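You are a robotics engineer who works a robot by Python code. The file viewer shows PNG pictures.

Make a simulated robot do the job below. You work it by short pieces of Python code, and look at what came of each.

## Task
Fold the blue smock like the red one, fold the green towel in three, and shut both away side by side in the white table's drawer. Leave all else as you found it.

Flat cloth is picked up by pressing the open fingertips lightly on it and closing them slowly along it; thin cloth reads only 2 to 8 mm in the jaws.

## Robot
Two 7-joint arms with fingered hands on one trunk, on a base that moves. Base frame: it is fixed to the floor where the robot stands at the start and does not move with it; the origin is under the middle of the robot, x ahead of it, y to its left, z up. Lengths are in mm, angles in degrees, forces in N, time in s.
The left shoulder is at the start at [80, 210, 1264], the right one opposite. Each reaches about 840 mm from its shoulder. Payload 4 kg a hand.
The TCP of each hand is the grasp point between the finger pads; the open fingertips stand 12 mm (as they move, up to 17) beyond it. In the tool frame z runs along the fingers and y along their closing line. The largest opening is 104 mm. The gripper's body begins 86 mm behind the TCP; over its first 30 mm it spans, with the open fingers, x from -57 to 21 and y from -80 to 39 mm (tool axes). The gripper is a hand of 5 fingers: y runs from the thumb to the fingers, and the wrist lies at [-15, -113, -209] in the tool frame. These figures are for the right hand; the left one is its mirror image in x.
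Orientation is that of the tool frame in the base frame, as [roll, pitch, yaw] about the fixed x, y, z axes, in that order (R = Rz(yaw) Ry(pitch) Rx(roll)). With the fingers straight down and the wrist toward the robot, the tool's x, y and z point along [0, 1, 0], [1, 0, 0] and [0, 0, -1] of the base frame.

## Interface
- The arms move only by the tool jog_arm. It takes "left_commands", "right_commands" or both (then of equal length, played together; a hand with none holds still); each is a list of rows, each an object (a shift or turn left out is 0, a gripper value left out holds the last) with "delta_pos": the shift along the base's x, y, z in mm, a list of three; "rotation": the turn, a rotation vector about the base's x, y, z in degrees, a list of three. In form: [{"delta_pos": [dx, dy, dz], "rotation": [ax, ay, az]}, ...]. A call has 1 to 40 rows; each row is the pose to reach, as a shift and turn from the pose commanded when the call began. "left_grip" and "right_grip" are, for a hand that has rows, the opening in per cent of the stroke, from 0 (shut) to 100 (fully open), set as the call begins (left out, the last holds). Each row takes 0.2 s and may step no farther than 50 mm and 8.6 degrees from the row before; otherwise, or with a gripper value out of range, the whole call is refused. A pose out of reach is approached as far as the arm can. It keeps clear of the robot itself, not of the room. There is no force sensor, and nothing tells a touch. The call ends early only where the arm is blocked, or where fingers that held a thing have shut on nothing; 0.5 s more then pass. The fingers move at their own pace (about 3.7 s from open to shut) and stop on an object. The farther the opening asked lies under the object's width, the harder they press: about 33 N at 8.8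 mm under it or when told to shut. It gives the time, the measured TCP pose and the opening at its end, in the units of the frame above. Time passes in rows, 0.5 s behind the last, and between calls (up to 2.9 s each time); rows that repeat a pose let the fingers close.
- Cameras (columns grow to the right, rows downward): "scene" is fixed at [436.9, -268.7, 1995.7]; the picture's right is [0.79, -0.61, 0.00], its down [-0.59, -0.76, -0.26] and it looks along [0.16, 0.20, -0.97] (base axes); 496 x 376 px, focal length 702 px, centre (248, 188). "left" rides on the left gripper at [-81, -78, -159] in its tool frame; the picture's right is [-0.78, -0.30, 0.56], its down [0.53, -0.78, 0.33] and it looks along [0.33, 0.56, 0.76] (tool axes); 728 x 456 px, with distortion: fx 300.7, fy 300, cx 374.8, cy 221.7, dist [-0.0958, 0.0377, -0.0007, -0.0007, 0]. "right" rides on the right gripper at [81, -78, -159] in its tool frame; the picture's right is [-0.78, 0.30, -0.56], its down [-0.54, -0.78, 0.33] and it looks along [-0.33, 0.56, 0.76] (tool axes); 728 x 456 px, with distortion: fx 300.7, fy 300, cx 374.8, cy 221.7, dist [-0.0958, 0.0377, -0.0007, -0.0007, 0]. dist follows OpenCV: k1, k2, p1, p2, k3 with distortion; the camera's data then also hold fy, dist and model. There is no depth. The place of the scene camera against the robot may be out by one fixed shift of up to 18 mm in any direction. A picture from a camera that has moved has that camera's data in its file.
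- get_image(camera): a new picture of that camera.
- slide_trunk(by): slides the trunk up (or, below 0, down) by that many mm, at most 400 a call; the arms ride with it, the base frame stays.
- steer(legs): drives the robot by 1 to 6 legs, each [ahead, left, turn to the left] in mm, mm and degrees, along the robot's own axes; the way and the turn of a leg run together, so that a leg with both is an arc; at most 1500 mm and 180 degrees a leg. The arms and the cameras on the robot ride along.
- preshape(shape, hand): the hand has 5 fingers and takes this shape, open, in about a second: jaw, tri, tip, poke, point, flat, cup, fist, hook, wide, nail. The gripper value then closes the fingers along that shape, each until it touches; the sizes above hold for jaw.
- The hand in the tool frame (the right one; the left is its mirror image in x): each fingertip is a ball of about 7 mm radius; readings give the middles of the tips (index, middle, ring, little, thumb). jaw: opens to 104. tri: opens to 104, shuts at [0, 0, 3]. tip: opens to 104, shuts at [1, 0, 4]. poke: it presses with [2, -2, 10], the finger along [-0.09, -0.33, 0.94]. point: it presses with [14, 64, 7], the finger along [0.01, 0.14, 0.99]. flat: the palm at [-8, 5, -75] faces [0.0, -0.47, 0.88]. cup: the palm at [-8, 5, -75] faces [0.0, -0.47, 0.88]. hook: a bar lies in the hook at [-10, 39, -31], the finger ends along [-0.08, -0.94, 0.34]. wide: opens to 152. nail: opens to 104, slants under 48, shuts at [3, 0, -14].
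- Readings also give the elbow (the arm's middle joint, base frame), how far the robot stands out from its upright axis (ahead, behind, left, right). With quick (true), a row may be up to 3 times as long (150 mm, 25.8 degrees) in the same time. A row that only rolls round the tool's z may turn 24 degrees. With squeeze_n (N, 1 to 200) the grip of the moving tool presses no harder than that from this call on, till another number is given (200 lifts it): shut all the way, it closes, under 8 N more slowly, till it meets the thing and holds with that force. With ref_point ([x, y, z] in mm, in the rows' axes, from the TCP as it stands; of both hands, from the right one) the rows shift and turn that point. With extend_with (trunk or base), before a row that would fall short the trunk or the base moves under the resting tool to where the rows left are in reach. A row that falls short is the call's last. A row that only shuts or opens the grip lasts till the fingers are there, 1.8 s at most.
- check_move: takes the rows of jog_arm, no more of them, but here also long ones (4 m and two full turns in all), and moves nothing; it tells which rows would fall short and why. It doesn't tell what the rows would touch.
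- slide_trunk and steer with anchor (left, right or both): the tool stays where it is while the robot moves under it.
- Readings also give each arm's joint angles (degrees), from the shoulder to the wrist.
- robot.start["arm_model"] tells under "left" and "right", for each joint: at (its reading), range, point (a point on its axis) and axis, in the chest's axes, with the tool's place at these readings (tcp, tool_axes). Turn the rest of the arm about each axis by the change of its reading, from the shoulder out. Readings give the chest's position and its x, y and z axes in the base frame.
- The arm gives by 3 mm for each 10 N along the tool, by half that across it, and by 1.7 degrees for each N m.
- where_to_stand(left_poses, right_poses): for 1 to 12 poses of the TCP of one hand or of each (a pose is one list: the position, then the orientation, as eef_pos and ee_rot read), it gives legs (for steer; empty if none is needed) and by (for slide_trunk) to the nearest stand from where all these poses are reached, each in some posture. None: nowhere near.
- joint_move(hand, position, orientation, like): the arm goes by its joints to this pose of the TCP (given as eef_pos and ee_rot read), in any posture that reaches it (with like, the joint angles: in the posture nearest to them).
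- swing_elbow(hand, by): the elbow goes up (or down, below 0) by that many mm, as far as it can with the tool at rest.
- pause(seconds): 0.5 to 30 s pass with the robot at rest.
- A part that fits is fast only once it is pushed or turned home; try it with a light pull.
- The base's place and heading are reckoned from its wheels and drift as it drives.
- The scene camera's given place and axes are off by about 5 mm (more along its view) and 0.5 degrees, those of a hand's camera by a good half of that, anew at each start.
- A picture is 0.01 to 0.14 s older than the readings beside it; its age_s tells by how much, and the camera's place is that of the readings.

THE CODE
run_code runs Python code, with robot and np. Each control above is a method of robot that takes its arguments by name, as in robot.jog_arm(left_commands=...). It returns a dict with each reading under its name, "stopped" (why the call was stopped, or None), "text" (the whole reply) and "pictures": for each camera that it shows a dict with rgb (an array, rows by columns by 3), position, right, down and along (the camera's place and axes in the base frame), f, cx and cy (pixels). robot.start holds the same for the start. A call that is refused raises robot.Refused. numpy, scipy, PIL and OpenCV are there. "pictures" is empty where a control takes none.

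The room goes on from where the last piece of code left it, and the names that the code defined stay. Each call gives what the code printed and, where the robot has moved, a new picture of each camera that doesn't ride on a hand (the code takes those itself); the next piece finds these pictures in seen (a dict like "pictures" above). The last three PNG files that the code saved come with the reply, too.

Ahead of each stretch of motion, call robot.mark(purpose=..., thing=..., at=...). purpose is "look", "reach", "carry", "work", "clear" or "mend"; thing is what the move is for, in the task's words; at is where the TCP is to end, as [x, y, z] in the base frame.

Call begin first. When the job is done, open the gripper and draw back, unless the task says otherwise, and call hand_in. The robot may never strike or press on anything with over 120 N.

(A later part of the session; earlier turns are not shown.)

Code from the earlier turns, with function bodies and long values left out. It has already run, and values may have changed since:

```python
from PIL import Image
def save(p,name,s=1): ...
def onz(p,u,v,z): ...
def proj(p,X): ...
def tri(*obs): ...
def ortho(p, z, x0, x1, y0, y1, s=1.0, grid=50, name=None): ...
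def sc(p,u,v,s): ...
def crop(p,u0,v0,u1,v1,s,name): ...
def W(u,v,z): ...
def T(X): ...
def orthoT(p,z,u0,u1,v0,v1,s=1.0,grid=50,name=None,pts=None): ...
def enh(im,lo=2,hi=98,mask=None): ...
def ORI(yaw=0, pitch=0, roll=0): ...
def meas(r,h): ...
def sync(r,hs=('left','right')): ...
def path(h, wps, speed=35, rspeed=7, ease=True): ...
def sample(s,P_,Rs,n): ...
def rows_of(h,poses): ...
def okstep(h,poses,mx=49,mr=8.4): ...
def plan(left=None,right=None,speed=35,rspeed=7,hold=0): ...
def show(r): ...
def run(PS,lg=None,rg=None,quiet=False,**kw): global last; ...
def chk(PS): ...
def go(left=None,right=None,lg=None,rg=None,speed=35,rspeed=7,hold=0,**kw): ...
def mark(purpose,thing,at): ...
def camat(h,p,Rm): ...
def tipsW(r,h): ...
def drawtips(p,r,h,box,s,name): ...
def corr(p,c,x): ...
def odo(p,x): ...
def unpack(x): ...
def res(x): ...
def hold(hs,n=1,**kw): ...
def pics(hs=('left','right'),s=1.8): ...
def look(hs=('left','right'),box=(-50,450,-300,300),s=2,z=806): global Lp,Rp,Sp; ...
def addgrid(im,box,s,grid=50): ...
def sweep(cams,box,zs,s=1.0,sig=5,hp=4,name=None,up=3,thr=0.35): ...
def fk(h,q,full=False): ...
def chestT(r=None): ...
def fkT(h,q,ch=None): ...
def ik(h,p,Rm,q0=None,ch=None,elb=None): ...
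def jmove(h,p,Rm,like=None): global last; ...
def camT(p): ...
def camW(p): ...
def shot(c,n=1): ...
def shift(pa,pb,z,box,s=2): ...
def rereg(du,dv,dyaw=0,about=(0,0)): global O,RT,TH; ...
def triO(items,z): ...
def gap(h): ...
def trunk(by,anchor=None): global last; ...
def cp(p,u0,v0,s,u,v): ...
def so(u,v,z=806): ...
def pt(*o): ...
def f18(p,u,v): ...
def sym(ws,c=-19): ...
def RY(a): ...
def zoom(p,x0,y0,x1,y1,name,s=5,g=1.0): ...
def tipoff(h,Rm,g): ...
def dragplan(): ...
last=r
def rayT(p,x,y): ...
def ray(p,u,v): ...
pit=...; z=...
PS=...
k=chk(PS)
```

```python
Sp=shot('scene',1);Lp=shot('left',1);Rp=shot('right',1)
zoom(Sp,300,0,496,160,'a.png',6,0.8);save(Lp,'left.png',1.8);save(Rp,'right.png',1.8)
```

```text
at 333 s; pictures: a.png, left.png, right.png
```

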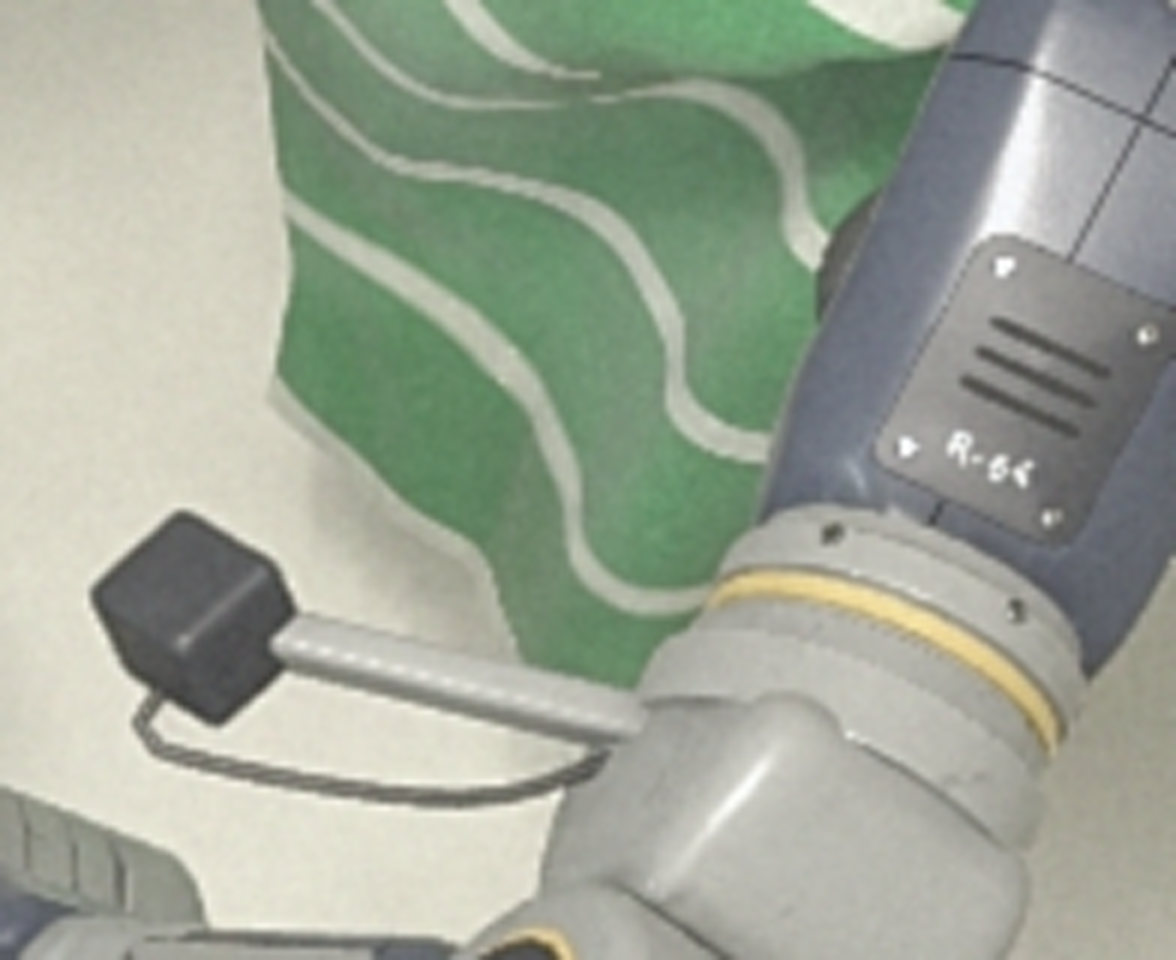

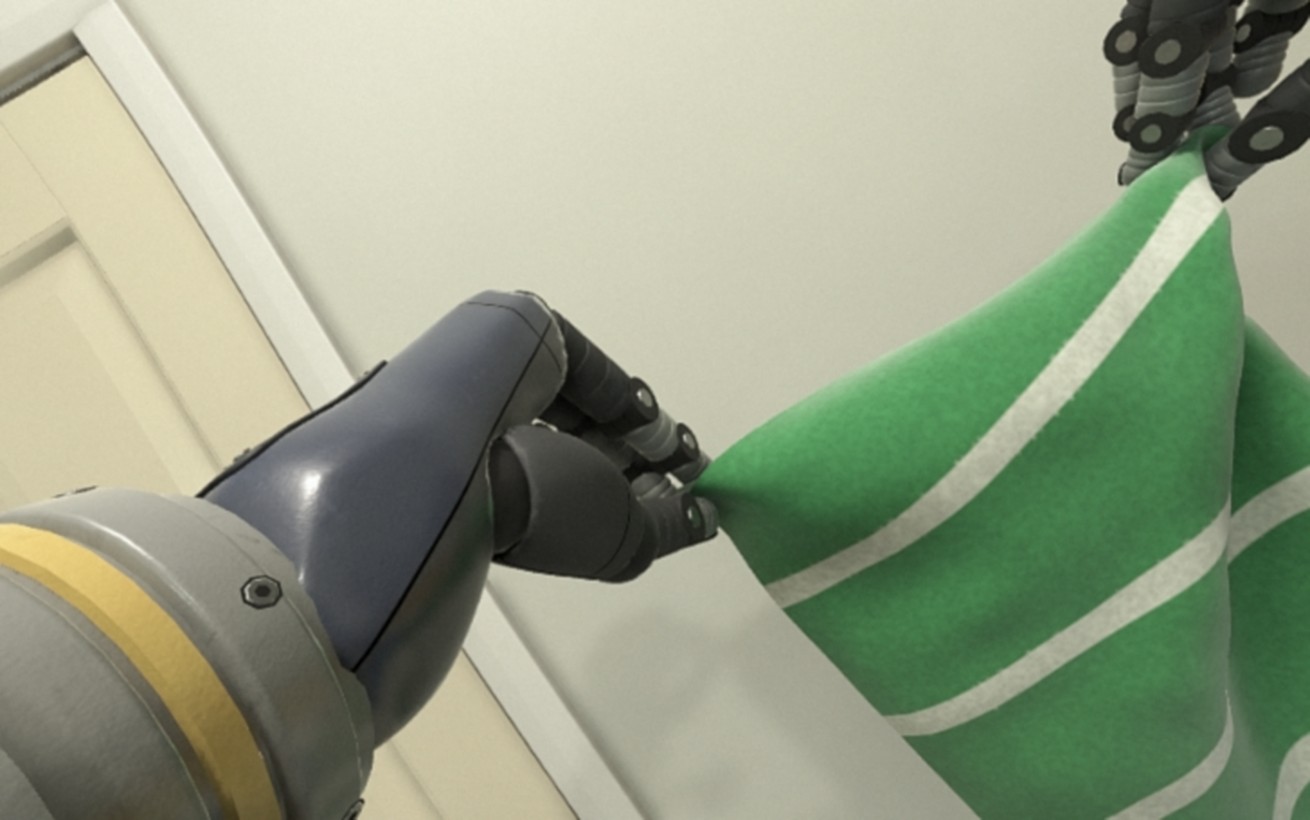

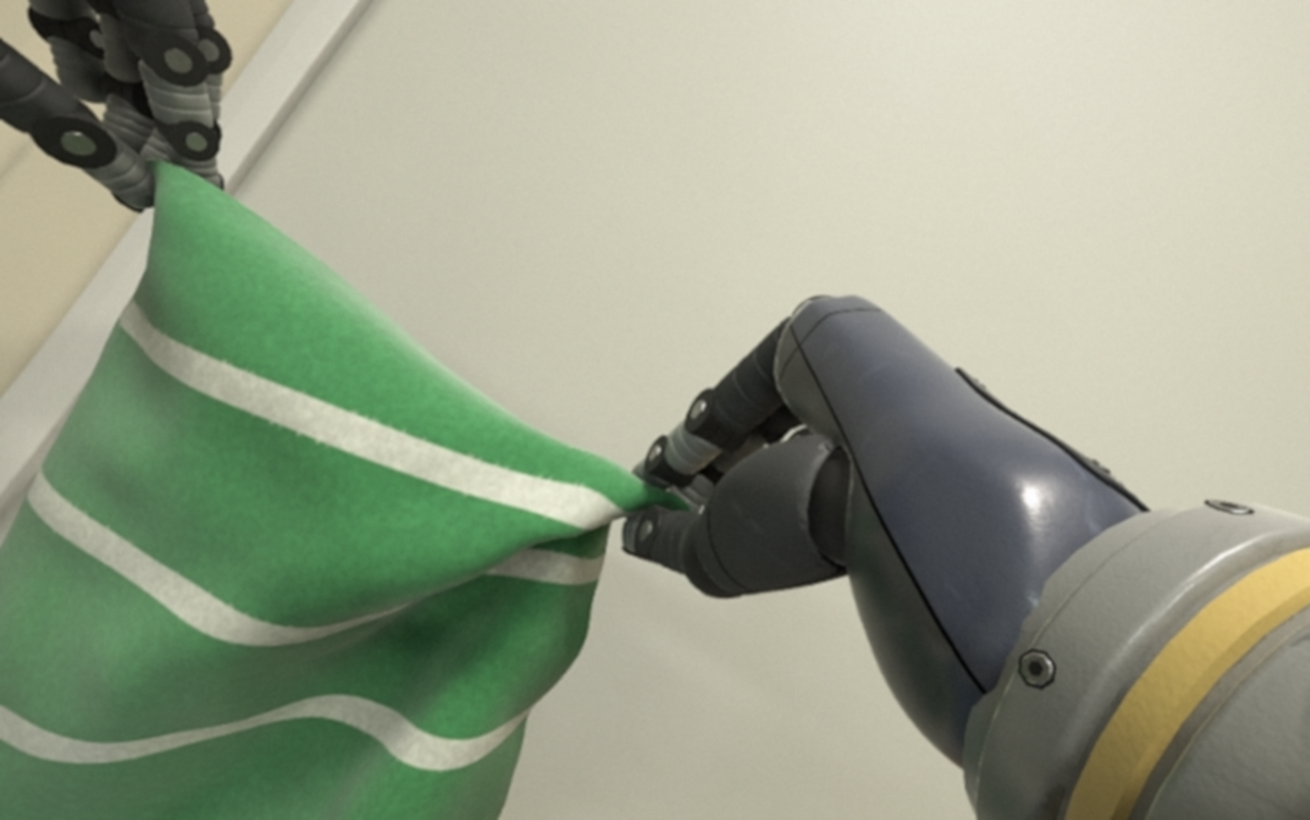

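```python
for nm,l,r_ in (('s1 left',(778,595),(127,315)),('s2 left',(897,727),(38,490))):
    print(nm);pt(f18(Lp,*l),f18(Rp,*r_))
def onu(p,x,y,u):
    o,d=rayT(p,x,y);return (o+d*(u-o[0])/d[0]).round(0)
def onv(p,x,y,v):
    o,d=rayT(p,x,y);return (o+d*(v-o[1])/d[1]).round(0)
for nm,(x,y) in (('bottom-left',(275,398)),('E',(288,198)),('D',(268,40))):
    print(nm,[onu(Sp,300+x/6,y/6,u) for u in (290,310,330,350)])
print(T(np.array(Sp['position'])))
```

```text
s1 left
[ 325.5  227.7 1292.8] [1.3, 1.3]
s2 left
[ 328.7  217.7 1218.2] [2.4, 2.4]
bottom-left [array([ 290.,  136., 1021.]), array([310., 147., 974.]), array([330., 157., 927.]), array([350., 168., 880.])]
E [array([ 290.,  149., 1112.]), array([ 310.,  160., 1069.]), array([ 330.,  171., 1026.]), array([350., 182., 983.])]
D [array([ 290.,  165., 1164.]), array([ 310.,  177., 1124.]), array([ 330.,  189., 1083.]), array([ 350.,  201., 1043.])]
[-126.9  -84.2 2004. ]
at 333 s; pictures: none, as the robot has not moved
```

```python
mark('work','green towel',(10,265,830))
r=robot.steer(legs=[[-165,0,0]]);last=r;sync(r);show(r)
def lay():
    Ls=[((330,262,1335),ORI(-15,56),38),((490,265,1300),ORI(-12,56),30),((478,265,1252),ORI(-12,54),20),((400,265,1165),ORI(-12,48),28),((250,265,1020),ORI(-14,38),30),((100,265,895),ORI(-16,32),28),((15,265,850),ORI(-18,32),20)]
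    Rs=[((330,50,1300),ORI(15,56),38),((492,53,1255),ORI(12,56),30),((482,53,1207),ORI(12,54),20),((412,53,1122),ORI(12,48),28),((275,53,985),ORI(14,38),30),((138,53,875),ORI(16,30),28),((58,53,842),ORI(18,26),20)]
    return dict(left=Ls,right=Rs)
A=lay();PS=plan(**A);print(len(PS['left']));k=chk({h:PS[h][:40] for h in PS})
```

```text
t 335.0 stopped None
 left [ 149.6  234.1 1350.1] err [0. 0. 0.] rerr 0.0 w 0.0 q [-20  83  20 108   2 -98 -19] elb [ -31.  206. 1100.]
 right [ 149.3   15.7 1350.7] err [0. 0. 0.] rerr 0.0 w 0.0 q [-34  85  23 108 -12 -94 -25] elb [ -64.   67. 1108.]  chest [-382.9  101.4 1154.2]
37
37 rows: every row is in reach
left fingertips at the last pose, as now bent (base frame): [[538.0, 83.0, 848.0], [540.0, 100.0, 847.0], [538.0, 118.0, 848.0], [537.0, 134.0, 861.0], [526.0, 92.0, 841.0]]
right fingertips at the last pose, as now bent (base frame): [[601.0, -107.0, 839.0], [608.0, -122.0, 839.0], [608.0, -141.0, 841.0], [611.0, -156.0, 853.0], [589.0, -119.0, 831.0]]
at 336 s; pictures: scene
```

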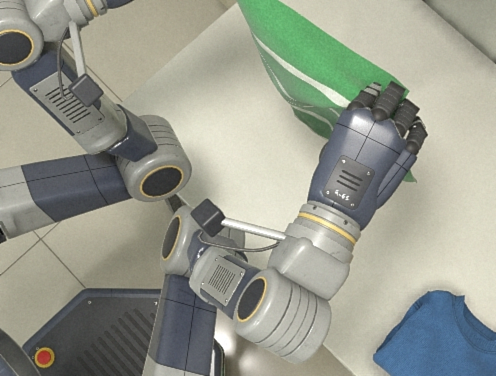

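```python
run(plan(left=A['left'][:2],right=A['right'][:2]));print(gap('left'),gap('right'))
Sp=shot('scene',1);Lp=shot('left',1);Rp=shot('right',1)
save(Lp,'left.png',1.8);save(Rp,'right.png',1.8);save(Sp,'o1.png',2.2)
```

```text
t 342.7 stopped None
 left [ 490.3  264.2 1298.1] err [ 0.3 -0.8 -1.9] rerr 0.3 w 0.0 q [ -2 100  25  15  15 -26 -38] elb [ -10.  294. 1188.]
 right [ 493.4   53.2 1255.1] err [1.4 0.2 0.1] rerr 0.4 w 0.0 q [-14  94  29  19  -7 -19 -23] elb [ -15.  -25. 1159.]  chest [-380.9  101.3 1153.7]
15.2 19.2
at 345 s; pictures: scene, left.png, right.png, o1.png
```

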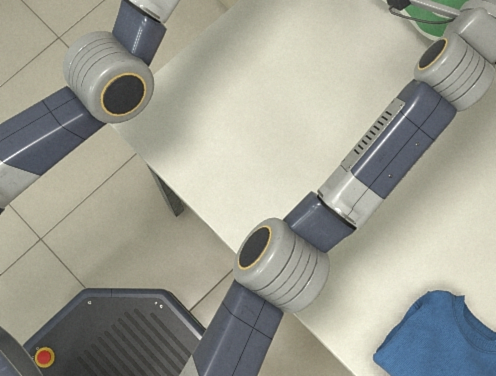

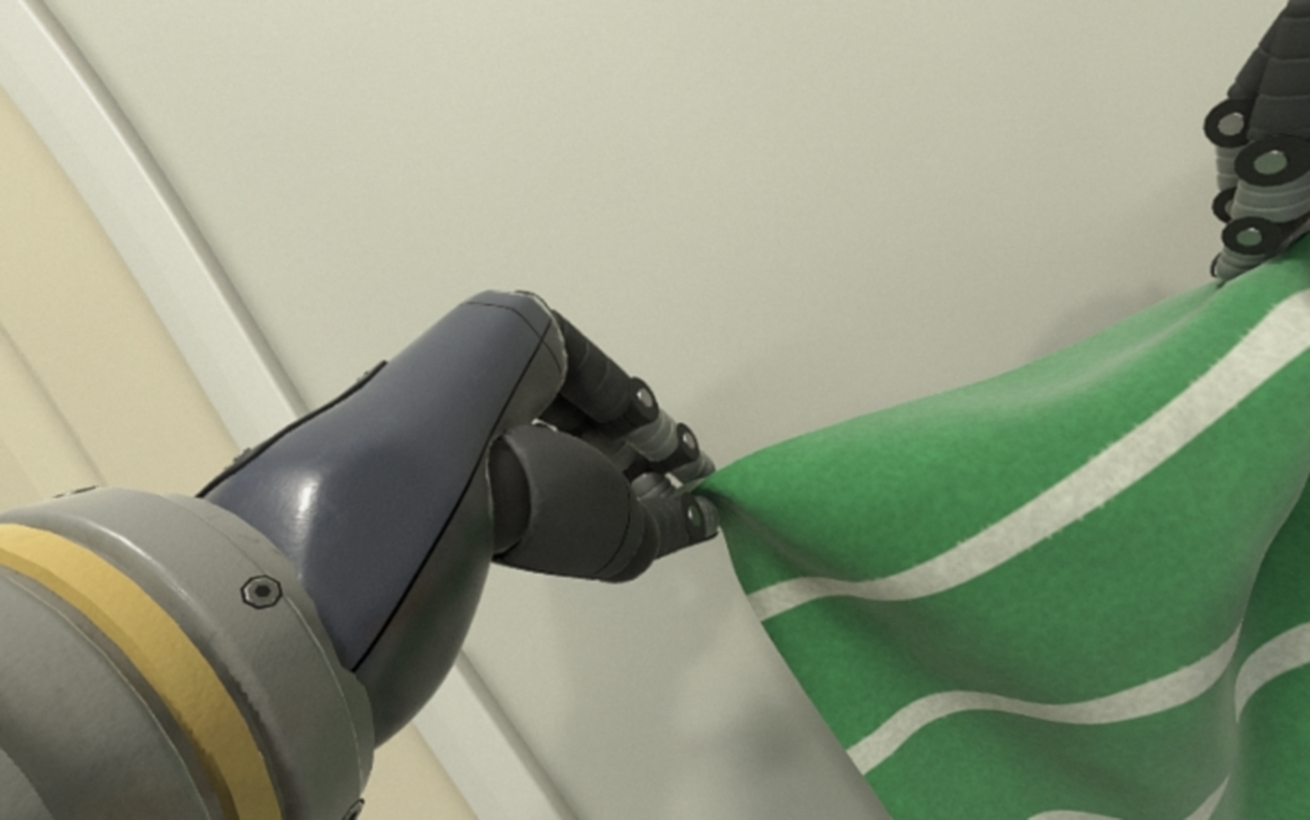

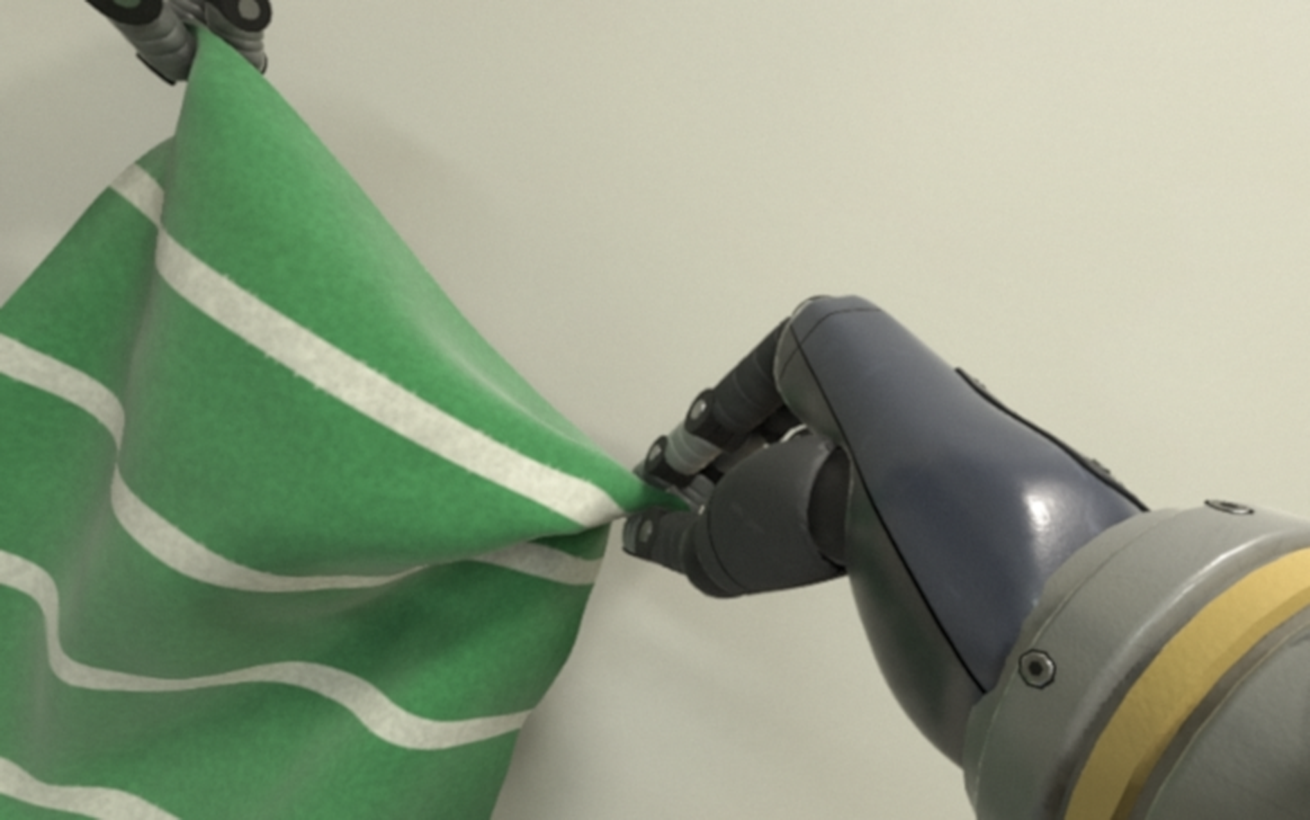

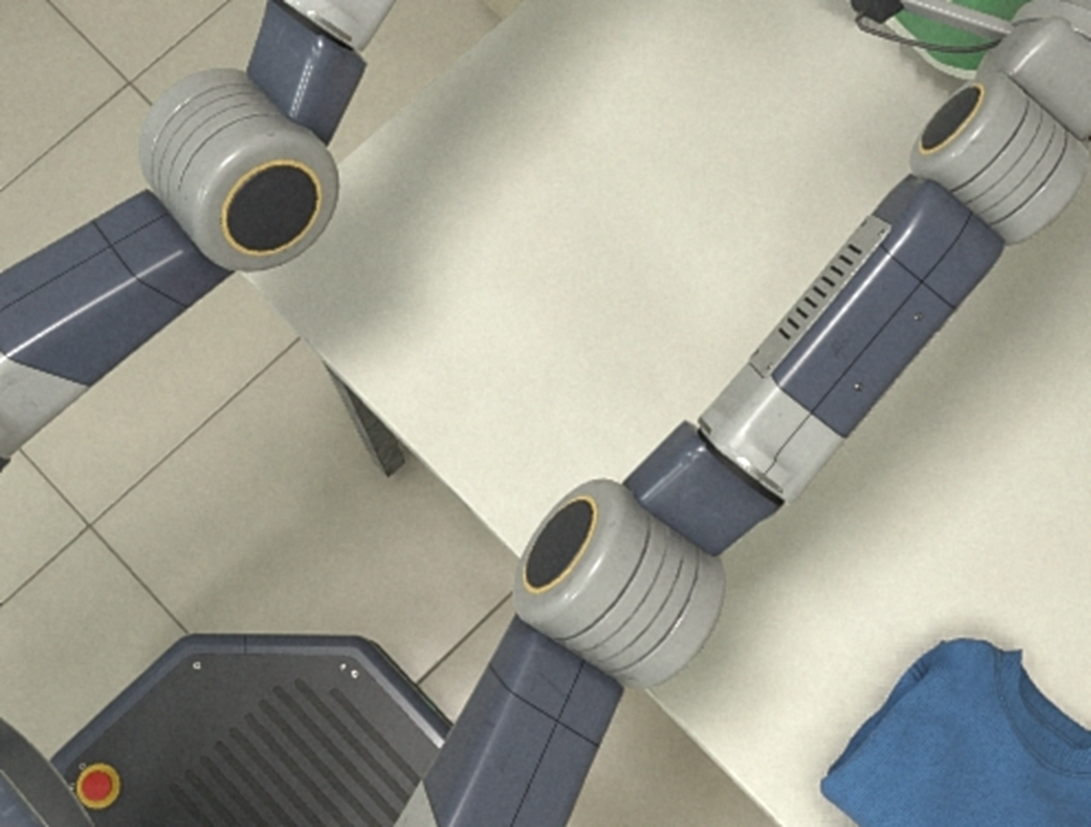

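```python
A=lay()
for h,dv in (('left',-25),('right',-25)):
    A[h]=[((w[0][0],w[0][1]+dv*min(1,i/2),w[0][2]),)+tuple(w[1:]) for i,w in enumerate(A[h][2:])]
A['left'][-1]=((55,240,868),ORI(-18,32),20);A['right'][-1]=((95,28,858),ORI(18,28),20)
PS=plan(**A);k=chk(PS)
if 'every row is in reach' in k['text']:
    mark('work','green towel',(55,240,868))
    run(PS);print(gap('left'),gap('right'))
    look(box=(-60,600,-150,430),s=1.6,z=806)
```

```text
24 rows: every row is in reach
left fingertips at the last pose, as now bent (base frame): [[580.0, 62.0, 866.0], [582.0, 80.0, 865.0], [580.0, 98.0, 866.0], [579.0, 113.0, 879.0], [569.0, 72.0, 859.0]]
right fingertips at the last pose, as now bent (base frame): [[641.0, -128.0, 855.0], [648.0, -143.0, 855.0], [648.0, -162.0, 857.0], [650.0, -177.0, 868.0], [629.0, -141.0, 847.0]]
t 350.7 stopped None
 left [ 54.6 240.4 868.3] err [-0.4  0.4  0.3] rerr 0.2 w 0.0 q [-35 -21  28 126  21 -38 -11] elb [-415.  374.  881.]
 right [ 94.9  28.1 857.6] err [-0.1  0.1 -0.4] rerr 0.2 w 0.0 q [-51  -6  34 118   2 -47   2] elb [-344. -141.  858.]  chest [-384.3  101.2 1154.5]
14.8 17.2
at 351 s; pictures: scene, left.png, right.png, o1.png
```

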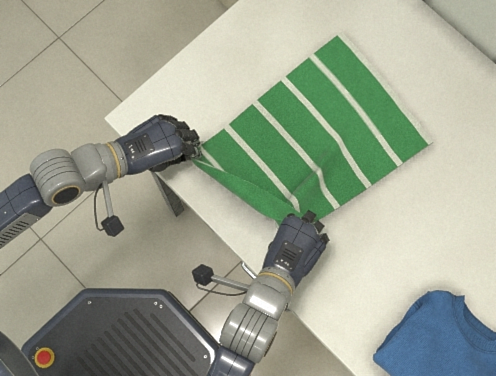

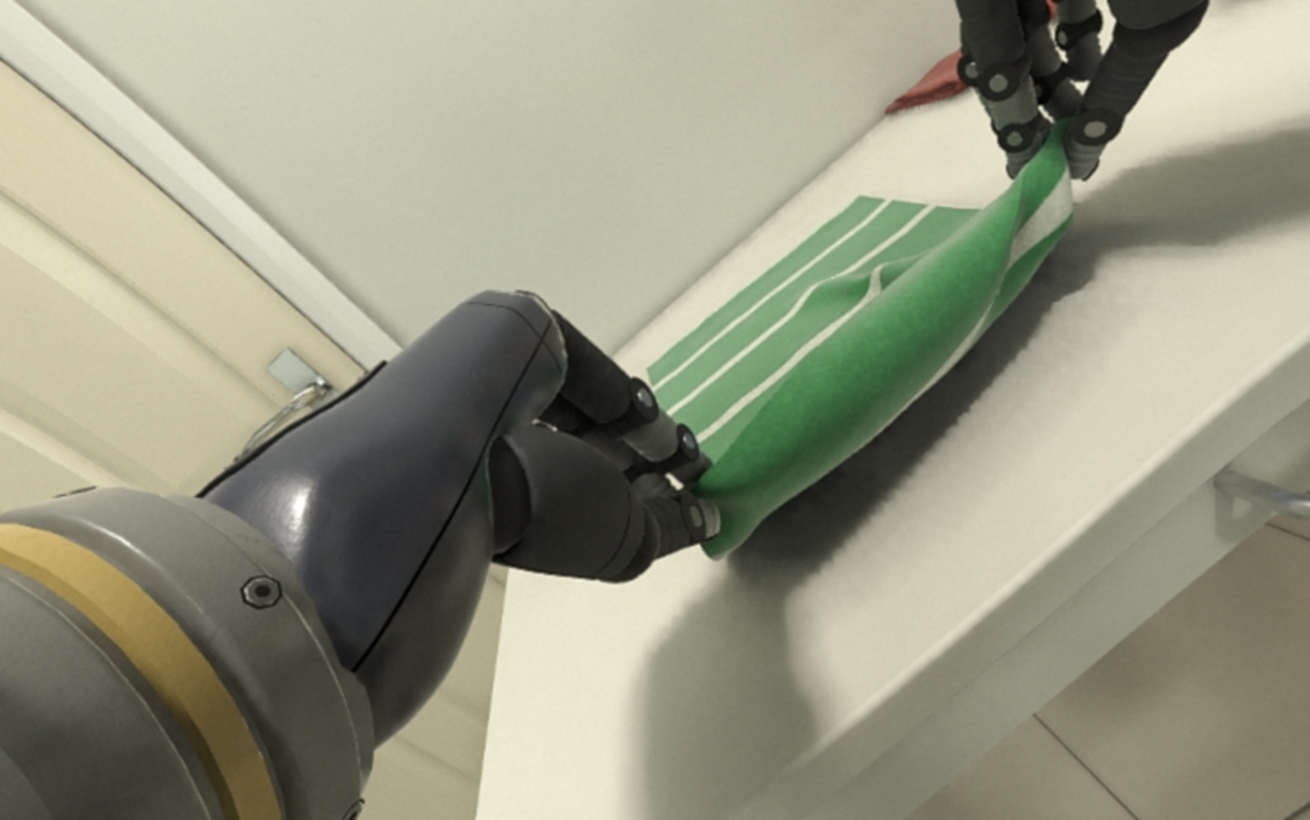

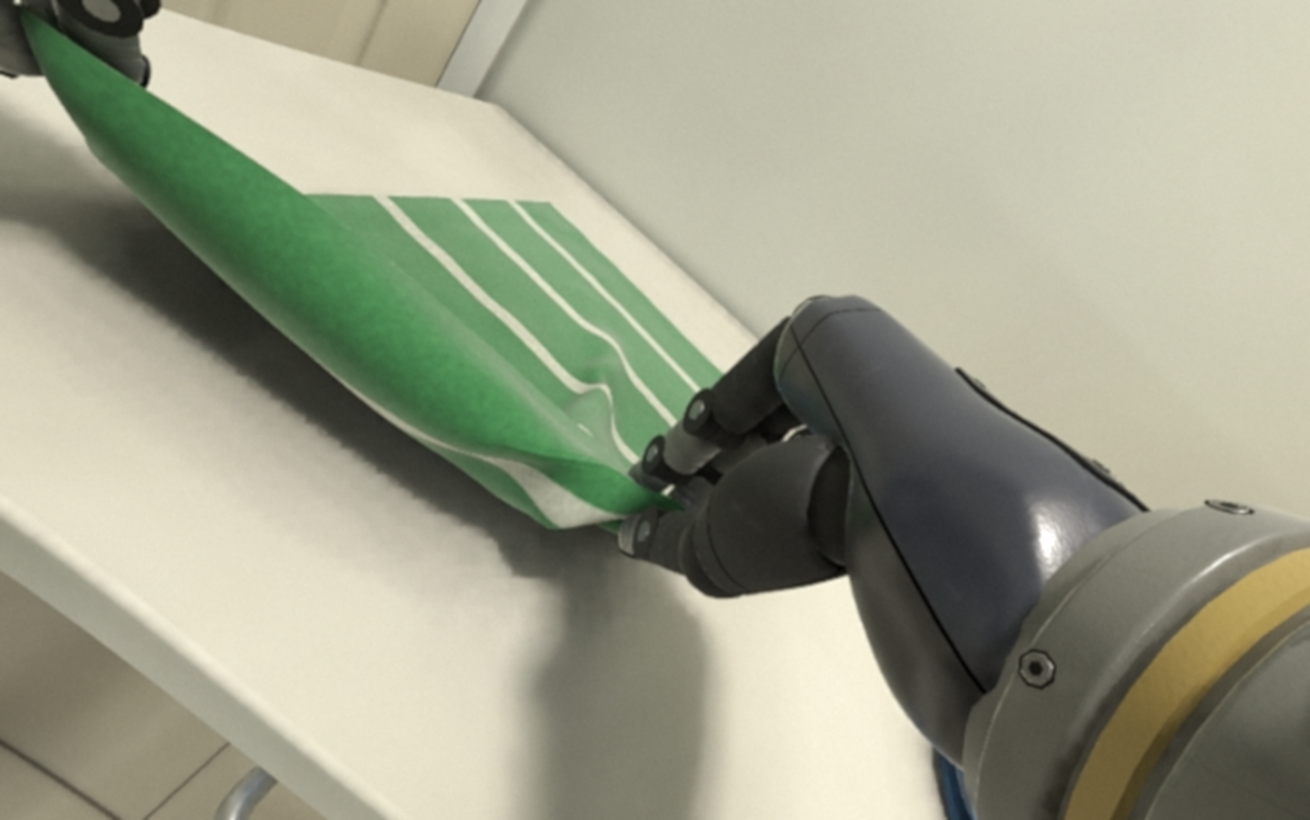

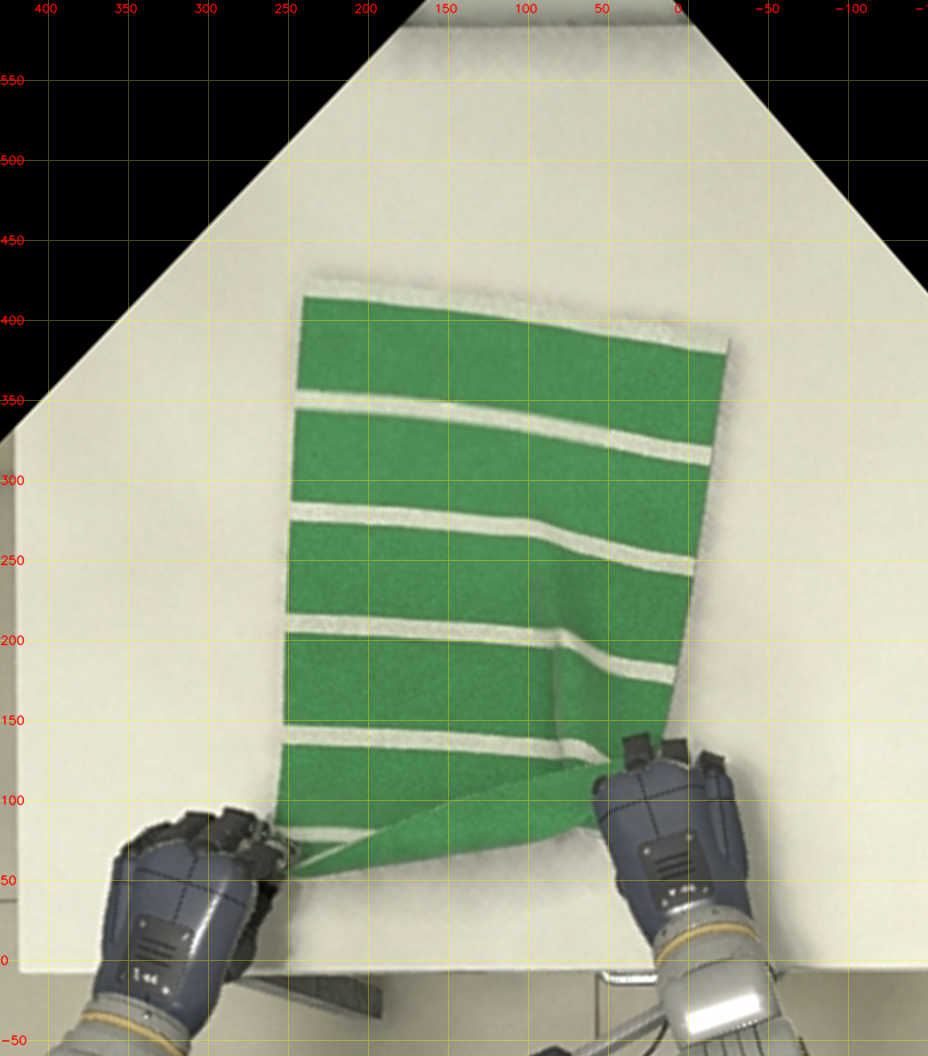

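```python
PS=plan(left=[((28,244,845),ORI(-18,34),12)],right=[((66,24,826),ORI(18,24),12)]);k=chk(PS)
if 'every row is in reach' in k['text']:
    mark('work','green towel',(66,24,826))
    run(PS)
    mark('reach','green towel',(85,-20,880))
    hold(['right'],2,rg=30)
    go(right=[((62,18,850),ORI(18,20),14),((60,-45,895),ORI(22,12),25)])
    look(box=(-60,450,-150,330),s=2,z=808)
```

```text
4 rows: every row is in reach
left fingertips at the last pose, as now bent (base frame): [[553.0, 63.0, 843.0], [554.0, 81.0, 842.0], [553.0, 99.0, 843.0], [551.0, 114.0, 856.0], [541.0, 73.0, 835.0]]
right fingertips at the last pose, as now bent (base frame): [[610.0, -135.0, 823.0], [618.0, -151.0, 823.0], [619.0, -169.0, 825.0], [623.0, -184.0, 837.0], [599.0, -148.0, 815.0]]
t 352.1 stopped None
 left [ 26.9 244.6 844.7] err [-1.1  0.6 -0.3] rerr 0.2 w 0.0 q [-33 -32  23 125  21 -25 -10] elb [-457.  397.  909.]
 right [ 65.5  24.3 825.6] err [-0.5  0.3 -0.4] rerr 0.1 w 0.0 q [-51 -14  30 118  -2 -46   9] elb [-365. -171.  867.]  chest [-384.6  101.1 1154.5]
t 353.2 stopped None
 left [ 26.9 244.8 845.1] err [-1.1  0.8  0.1] rerr 0.2 w 0.0 q [-33 -32  23 125  21 -25 -10] elb [-457.  397.  909.]
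 right [ 65.7  24.  825.7] err [-0.3 -0.  -0.3] rerr 0.1 w 31.9 q [-51 -13  30 118  -2 -46   9] elb [-365. -171.  867.]  chest [-384.7  101.1 1154.5]
t 355.3 stopped None
 left [ 27.  244.9 845. ] err [-1.   0.9  0. ] rerr 0.2 w 0.0 q [-33 -32  23 125  21 -25 -10] elb [-457.  397.  908.]
 right [ 60.2 -44.  893.5] err [ 0.2  1.  -1.5] rerr 0.3 w 31.8 q [-42  11  48 126  15 -89 -25] elb [-282.  -68.  857.]  chest [-384.4  101.2 1154.3]
at 355 s; pictures: scene, left.png, right.png, o1.png
```

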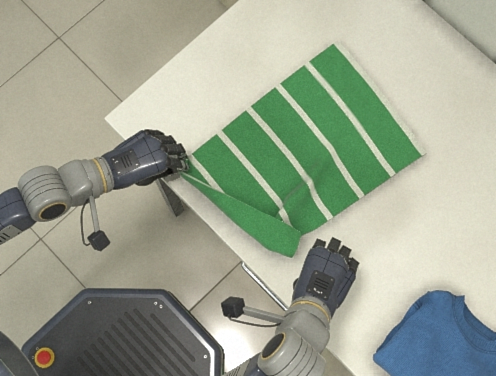

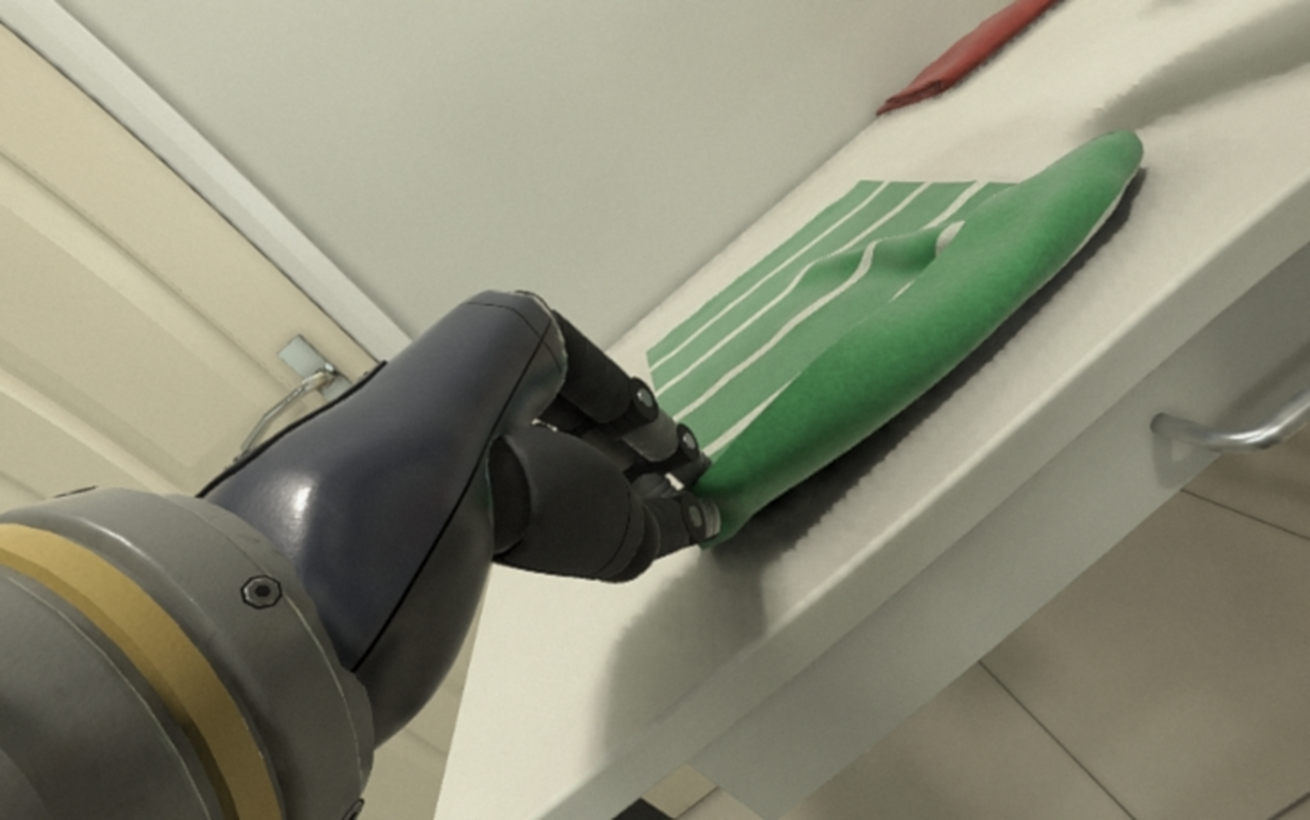

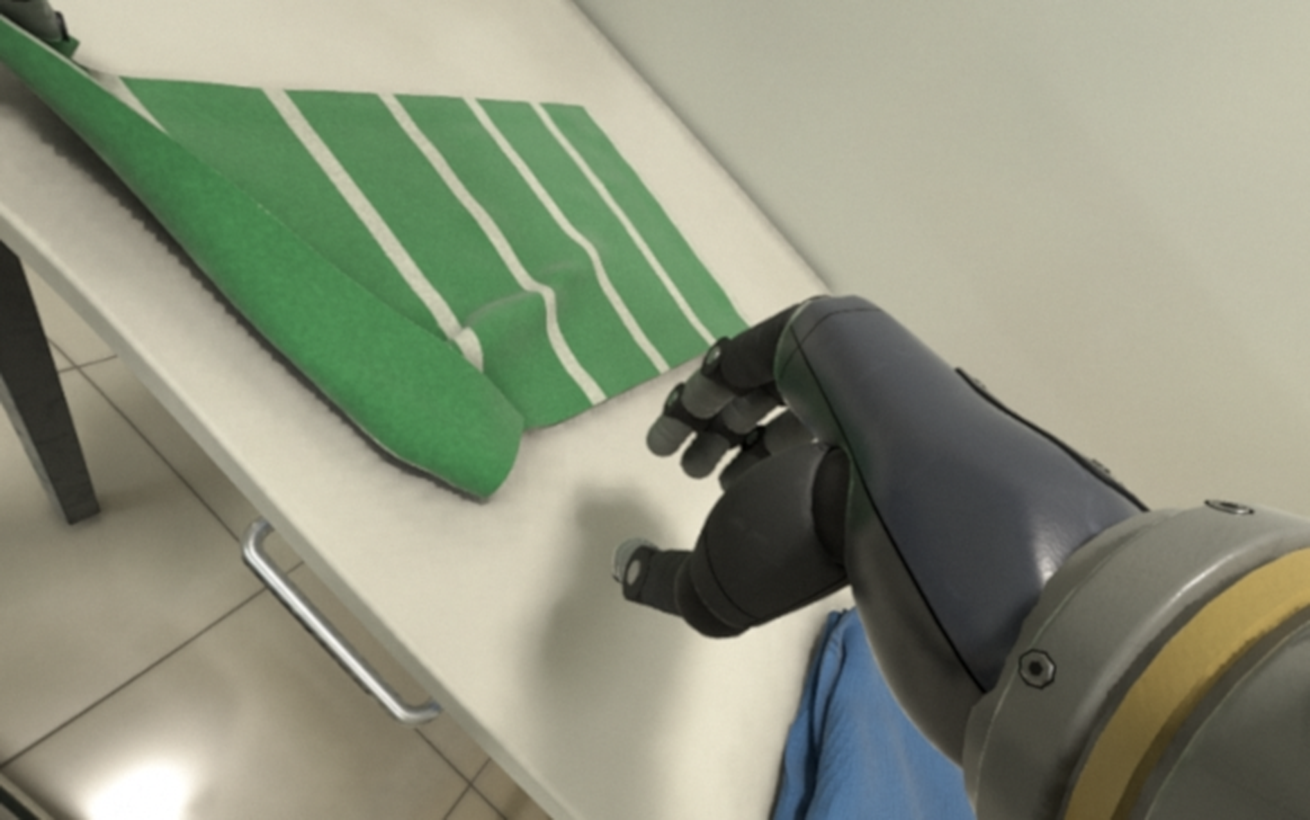

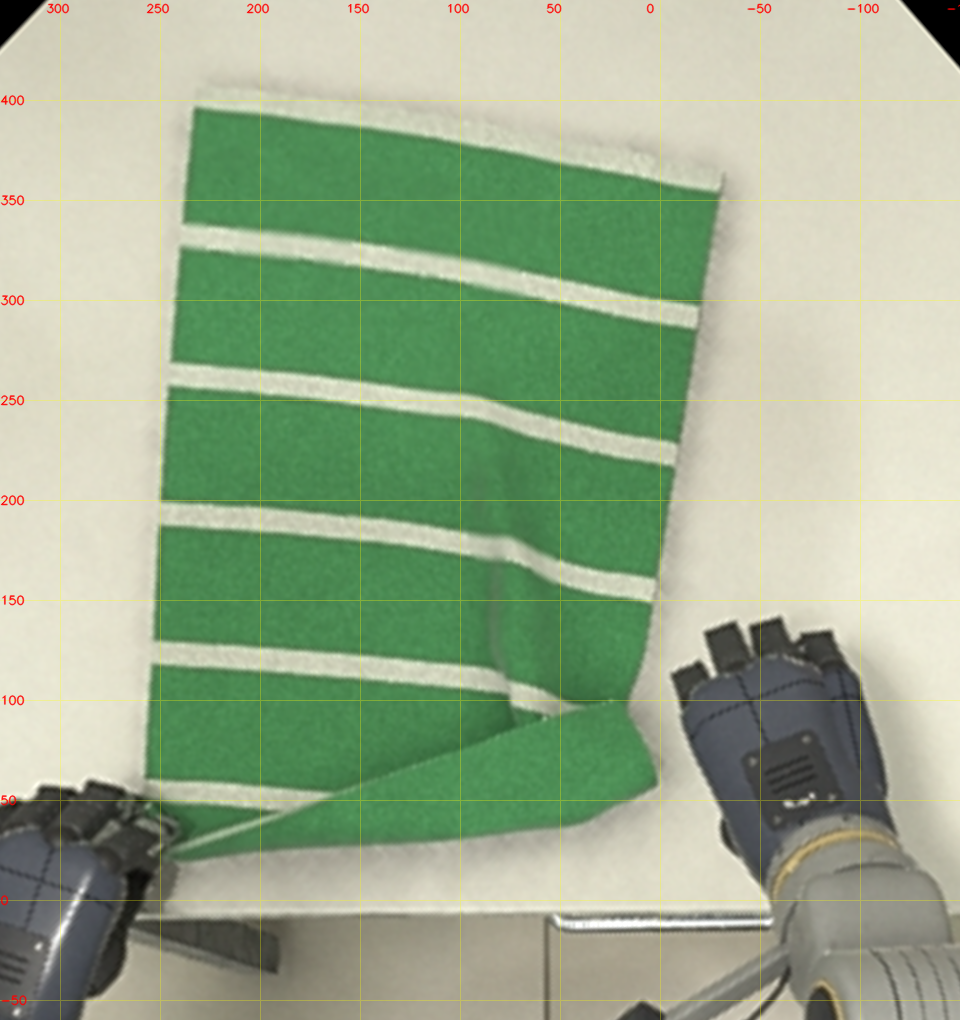

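```python
Rp=shot('right',4);Lp=shot('left',4);Sp=shot('scene',6)
zoom(Rp,190,150,330,290,'a.png',7,0.7);zoom(Sp,250,180,330,270,'b.png',10,0.7)
box=(20,160,-30,120)
ims=[np.hstack([orthoT(p,z,*box,2.6) for p in (Rp,Sp,Lp)]) for z in (812,820,828)]
Image.fromarray(np.vstack(ims)).save('h.png')
```

```text
at 355 s; pictures: a.png, b.png, h.png
```

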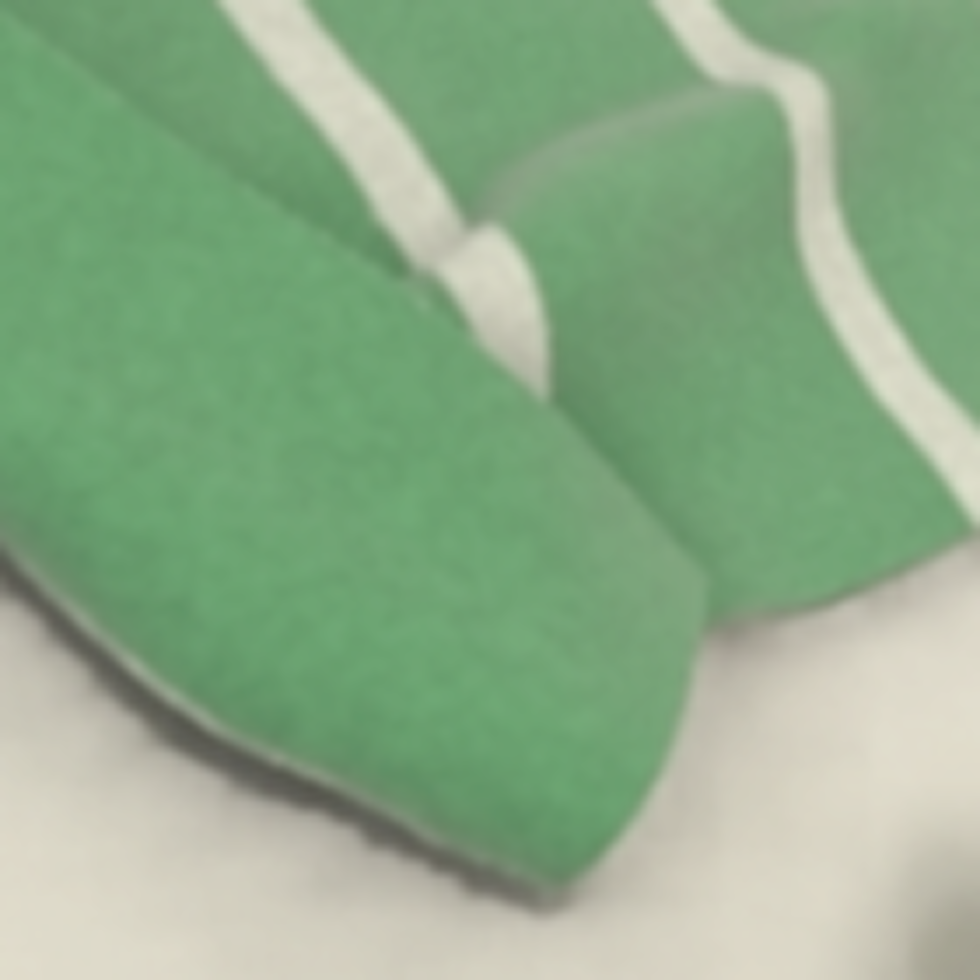

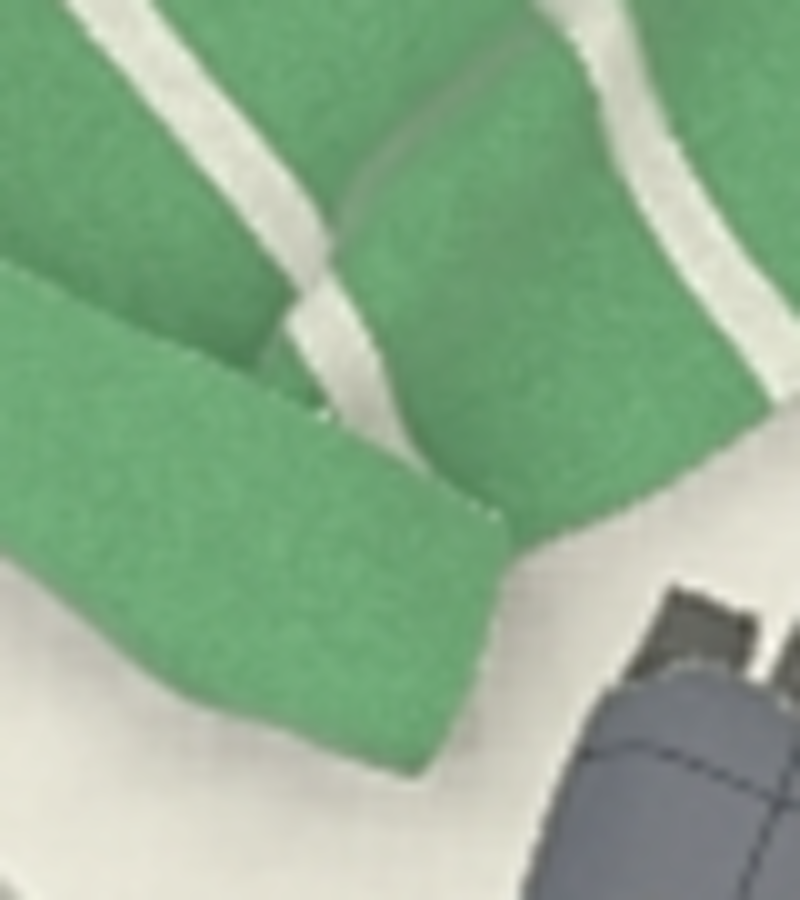

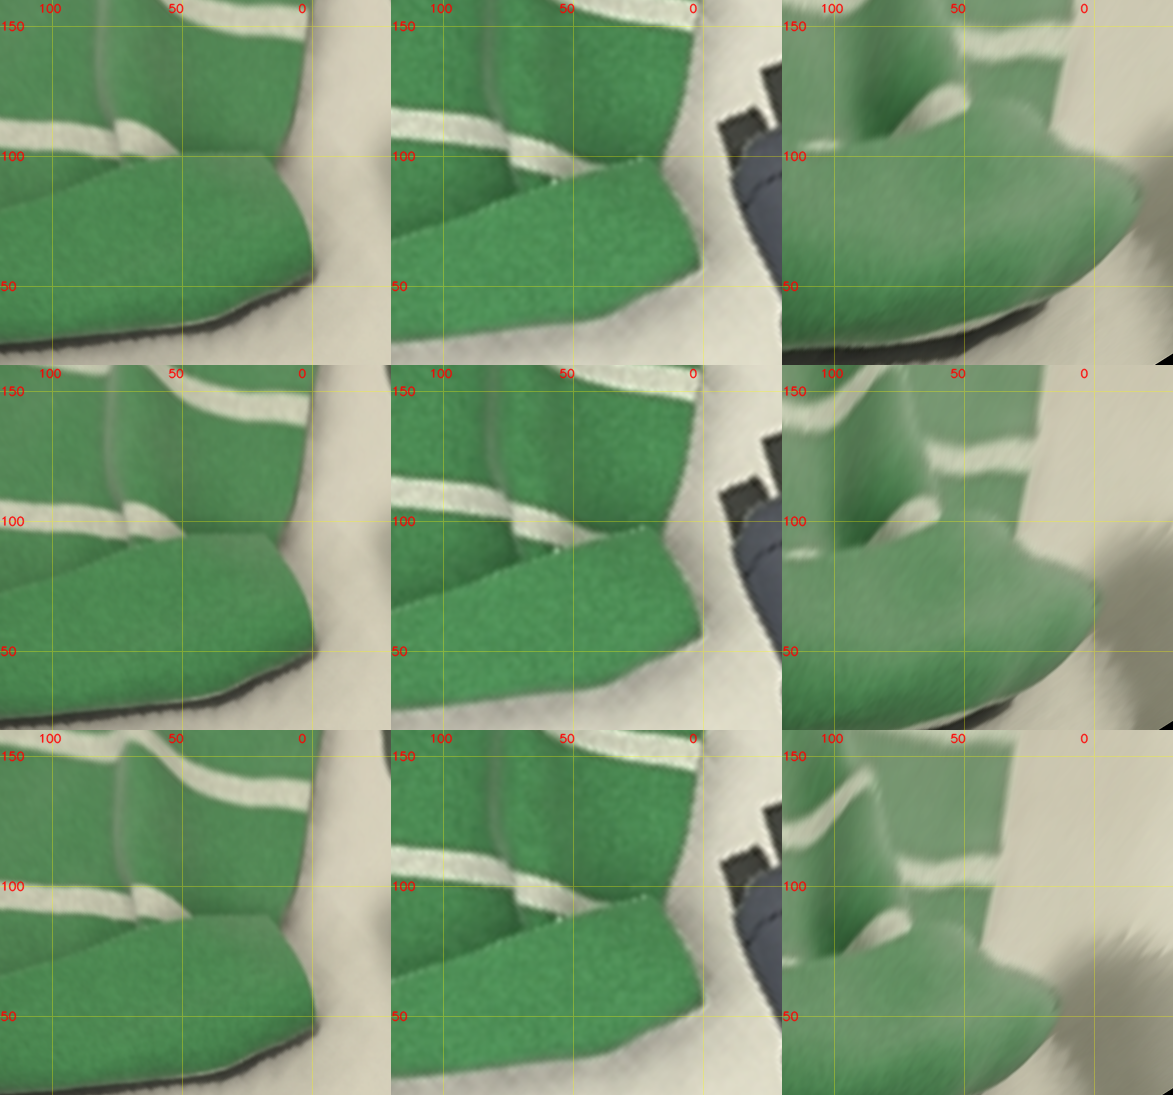

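```python
Rr=ORI(16,-7)
PS=plan(right=[((86,18,862),ORI(17,-3),30),((87,24,840),Rr,16),((87,24,821.5),Rr,9)]);k=chk(PS)
if 'every row is in reach' in k['text']:
    mark('reach','green towel',(87,24,822))
    run(PS,rg=35)
    hold(['right'],3,rg=0,squeeze_n=7);print(gap('right'))
    mark('work','green towel',(60,10,865))
    go(right=[((80,20,848),ORI(16,0),12),((55,8,866),ORI(14,12),16)]);print(gap('right'))
    look(box=(-60,450,-150,330),s=2,z=808)
```

```text
7 rows: every row is in reach
right fingertips at the last pose, as now bent (base frame): [[648.0, -127.0, 814.0], [655.0, -143.0, 814.0], [661.0, -158.0, 818.0], [670.0, -171.0, 830.0], [607.0, -150.0, 821.0]]
t 357.7 stopped None
 left [ 26.9 245.1 845. ] err [-1.1  1.1  0. ] rerr 0.2 w 0.0 q [-33 -32  23 125  21 -25 -10] elb [-458.  398.  909.]
 right [ 87.   24.1 821. ] err [-0.   0.1 -0.5] rerr 0.2 w 35.7 q [-47  23  38 103 -10 -91 -11] elb [-242.  -24.  873.]  chest [-384.1  101.6 1154.3]
t 360.3 stopped None
 left [ 26.9 245.1 845. ] err [-1.1  1.1  0. ] rerr 0.2 w 0.0 q [-33 -32  23 125  21 -25 -10] elb [-458.  398.  909.]
 right [ 87.   24.1 821.2] err [-0.   0.1 -0.3] rerr 0.1 w 0.0 q [-47  23  38 103 -10 -91 -11] elb [-242.  -24.  873.]  chest [-384.1  101.6 1154.3]
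14.1
t 361.8 stopped None
 left [ 27.  244.6 844.9] err [-1.   0.6 -0.1] rerr 0.2 w 0.0 q [-33 -32  23 125  21 -25 -10] elb [-457.  397.  908.]
 right [ 54.8   8.9 865.5] err [-0.2  0.9 -0.5] rerr 0.1 w 0.0 q [-54   2  38 124  -3 -77   1] elb [-316. -103.  854.]  chest [-384.5  101.3 1154.3]
14.1
at 362 s; pictures: scene, left.png, right.png, o1.png
```

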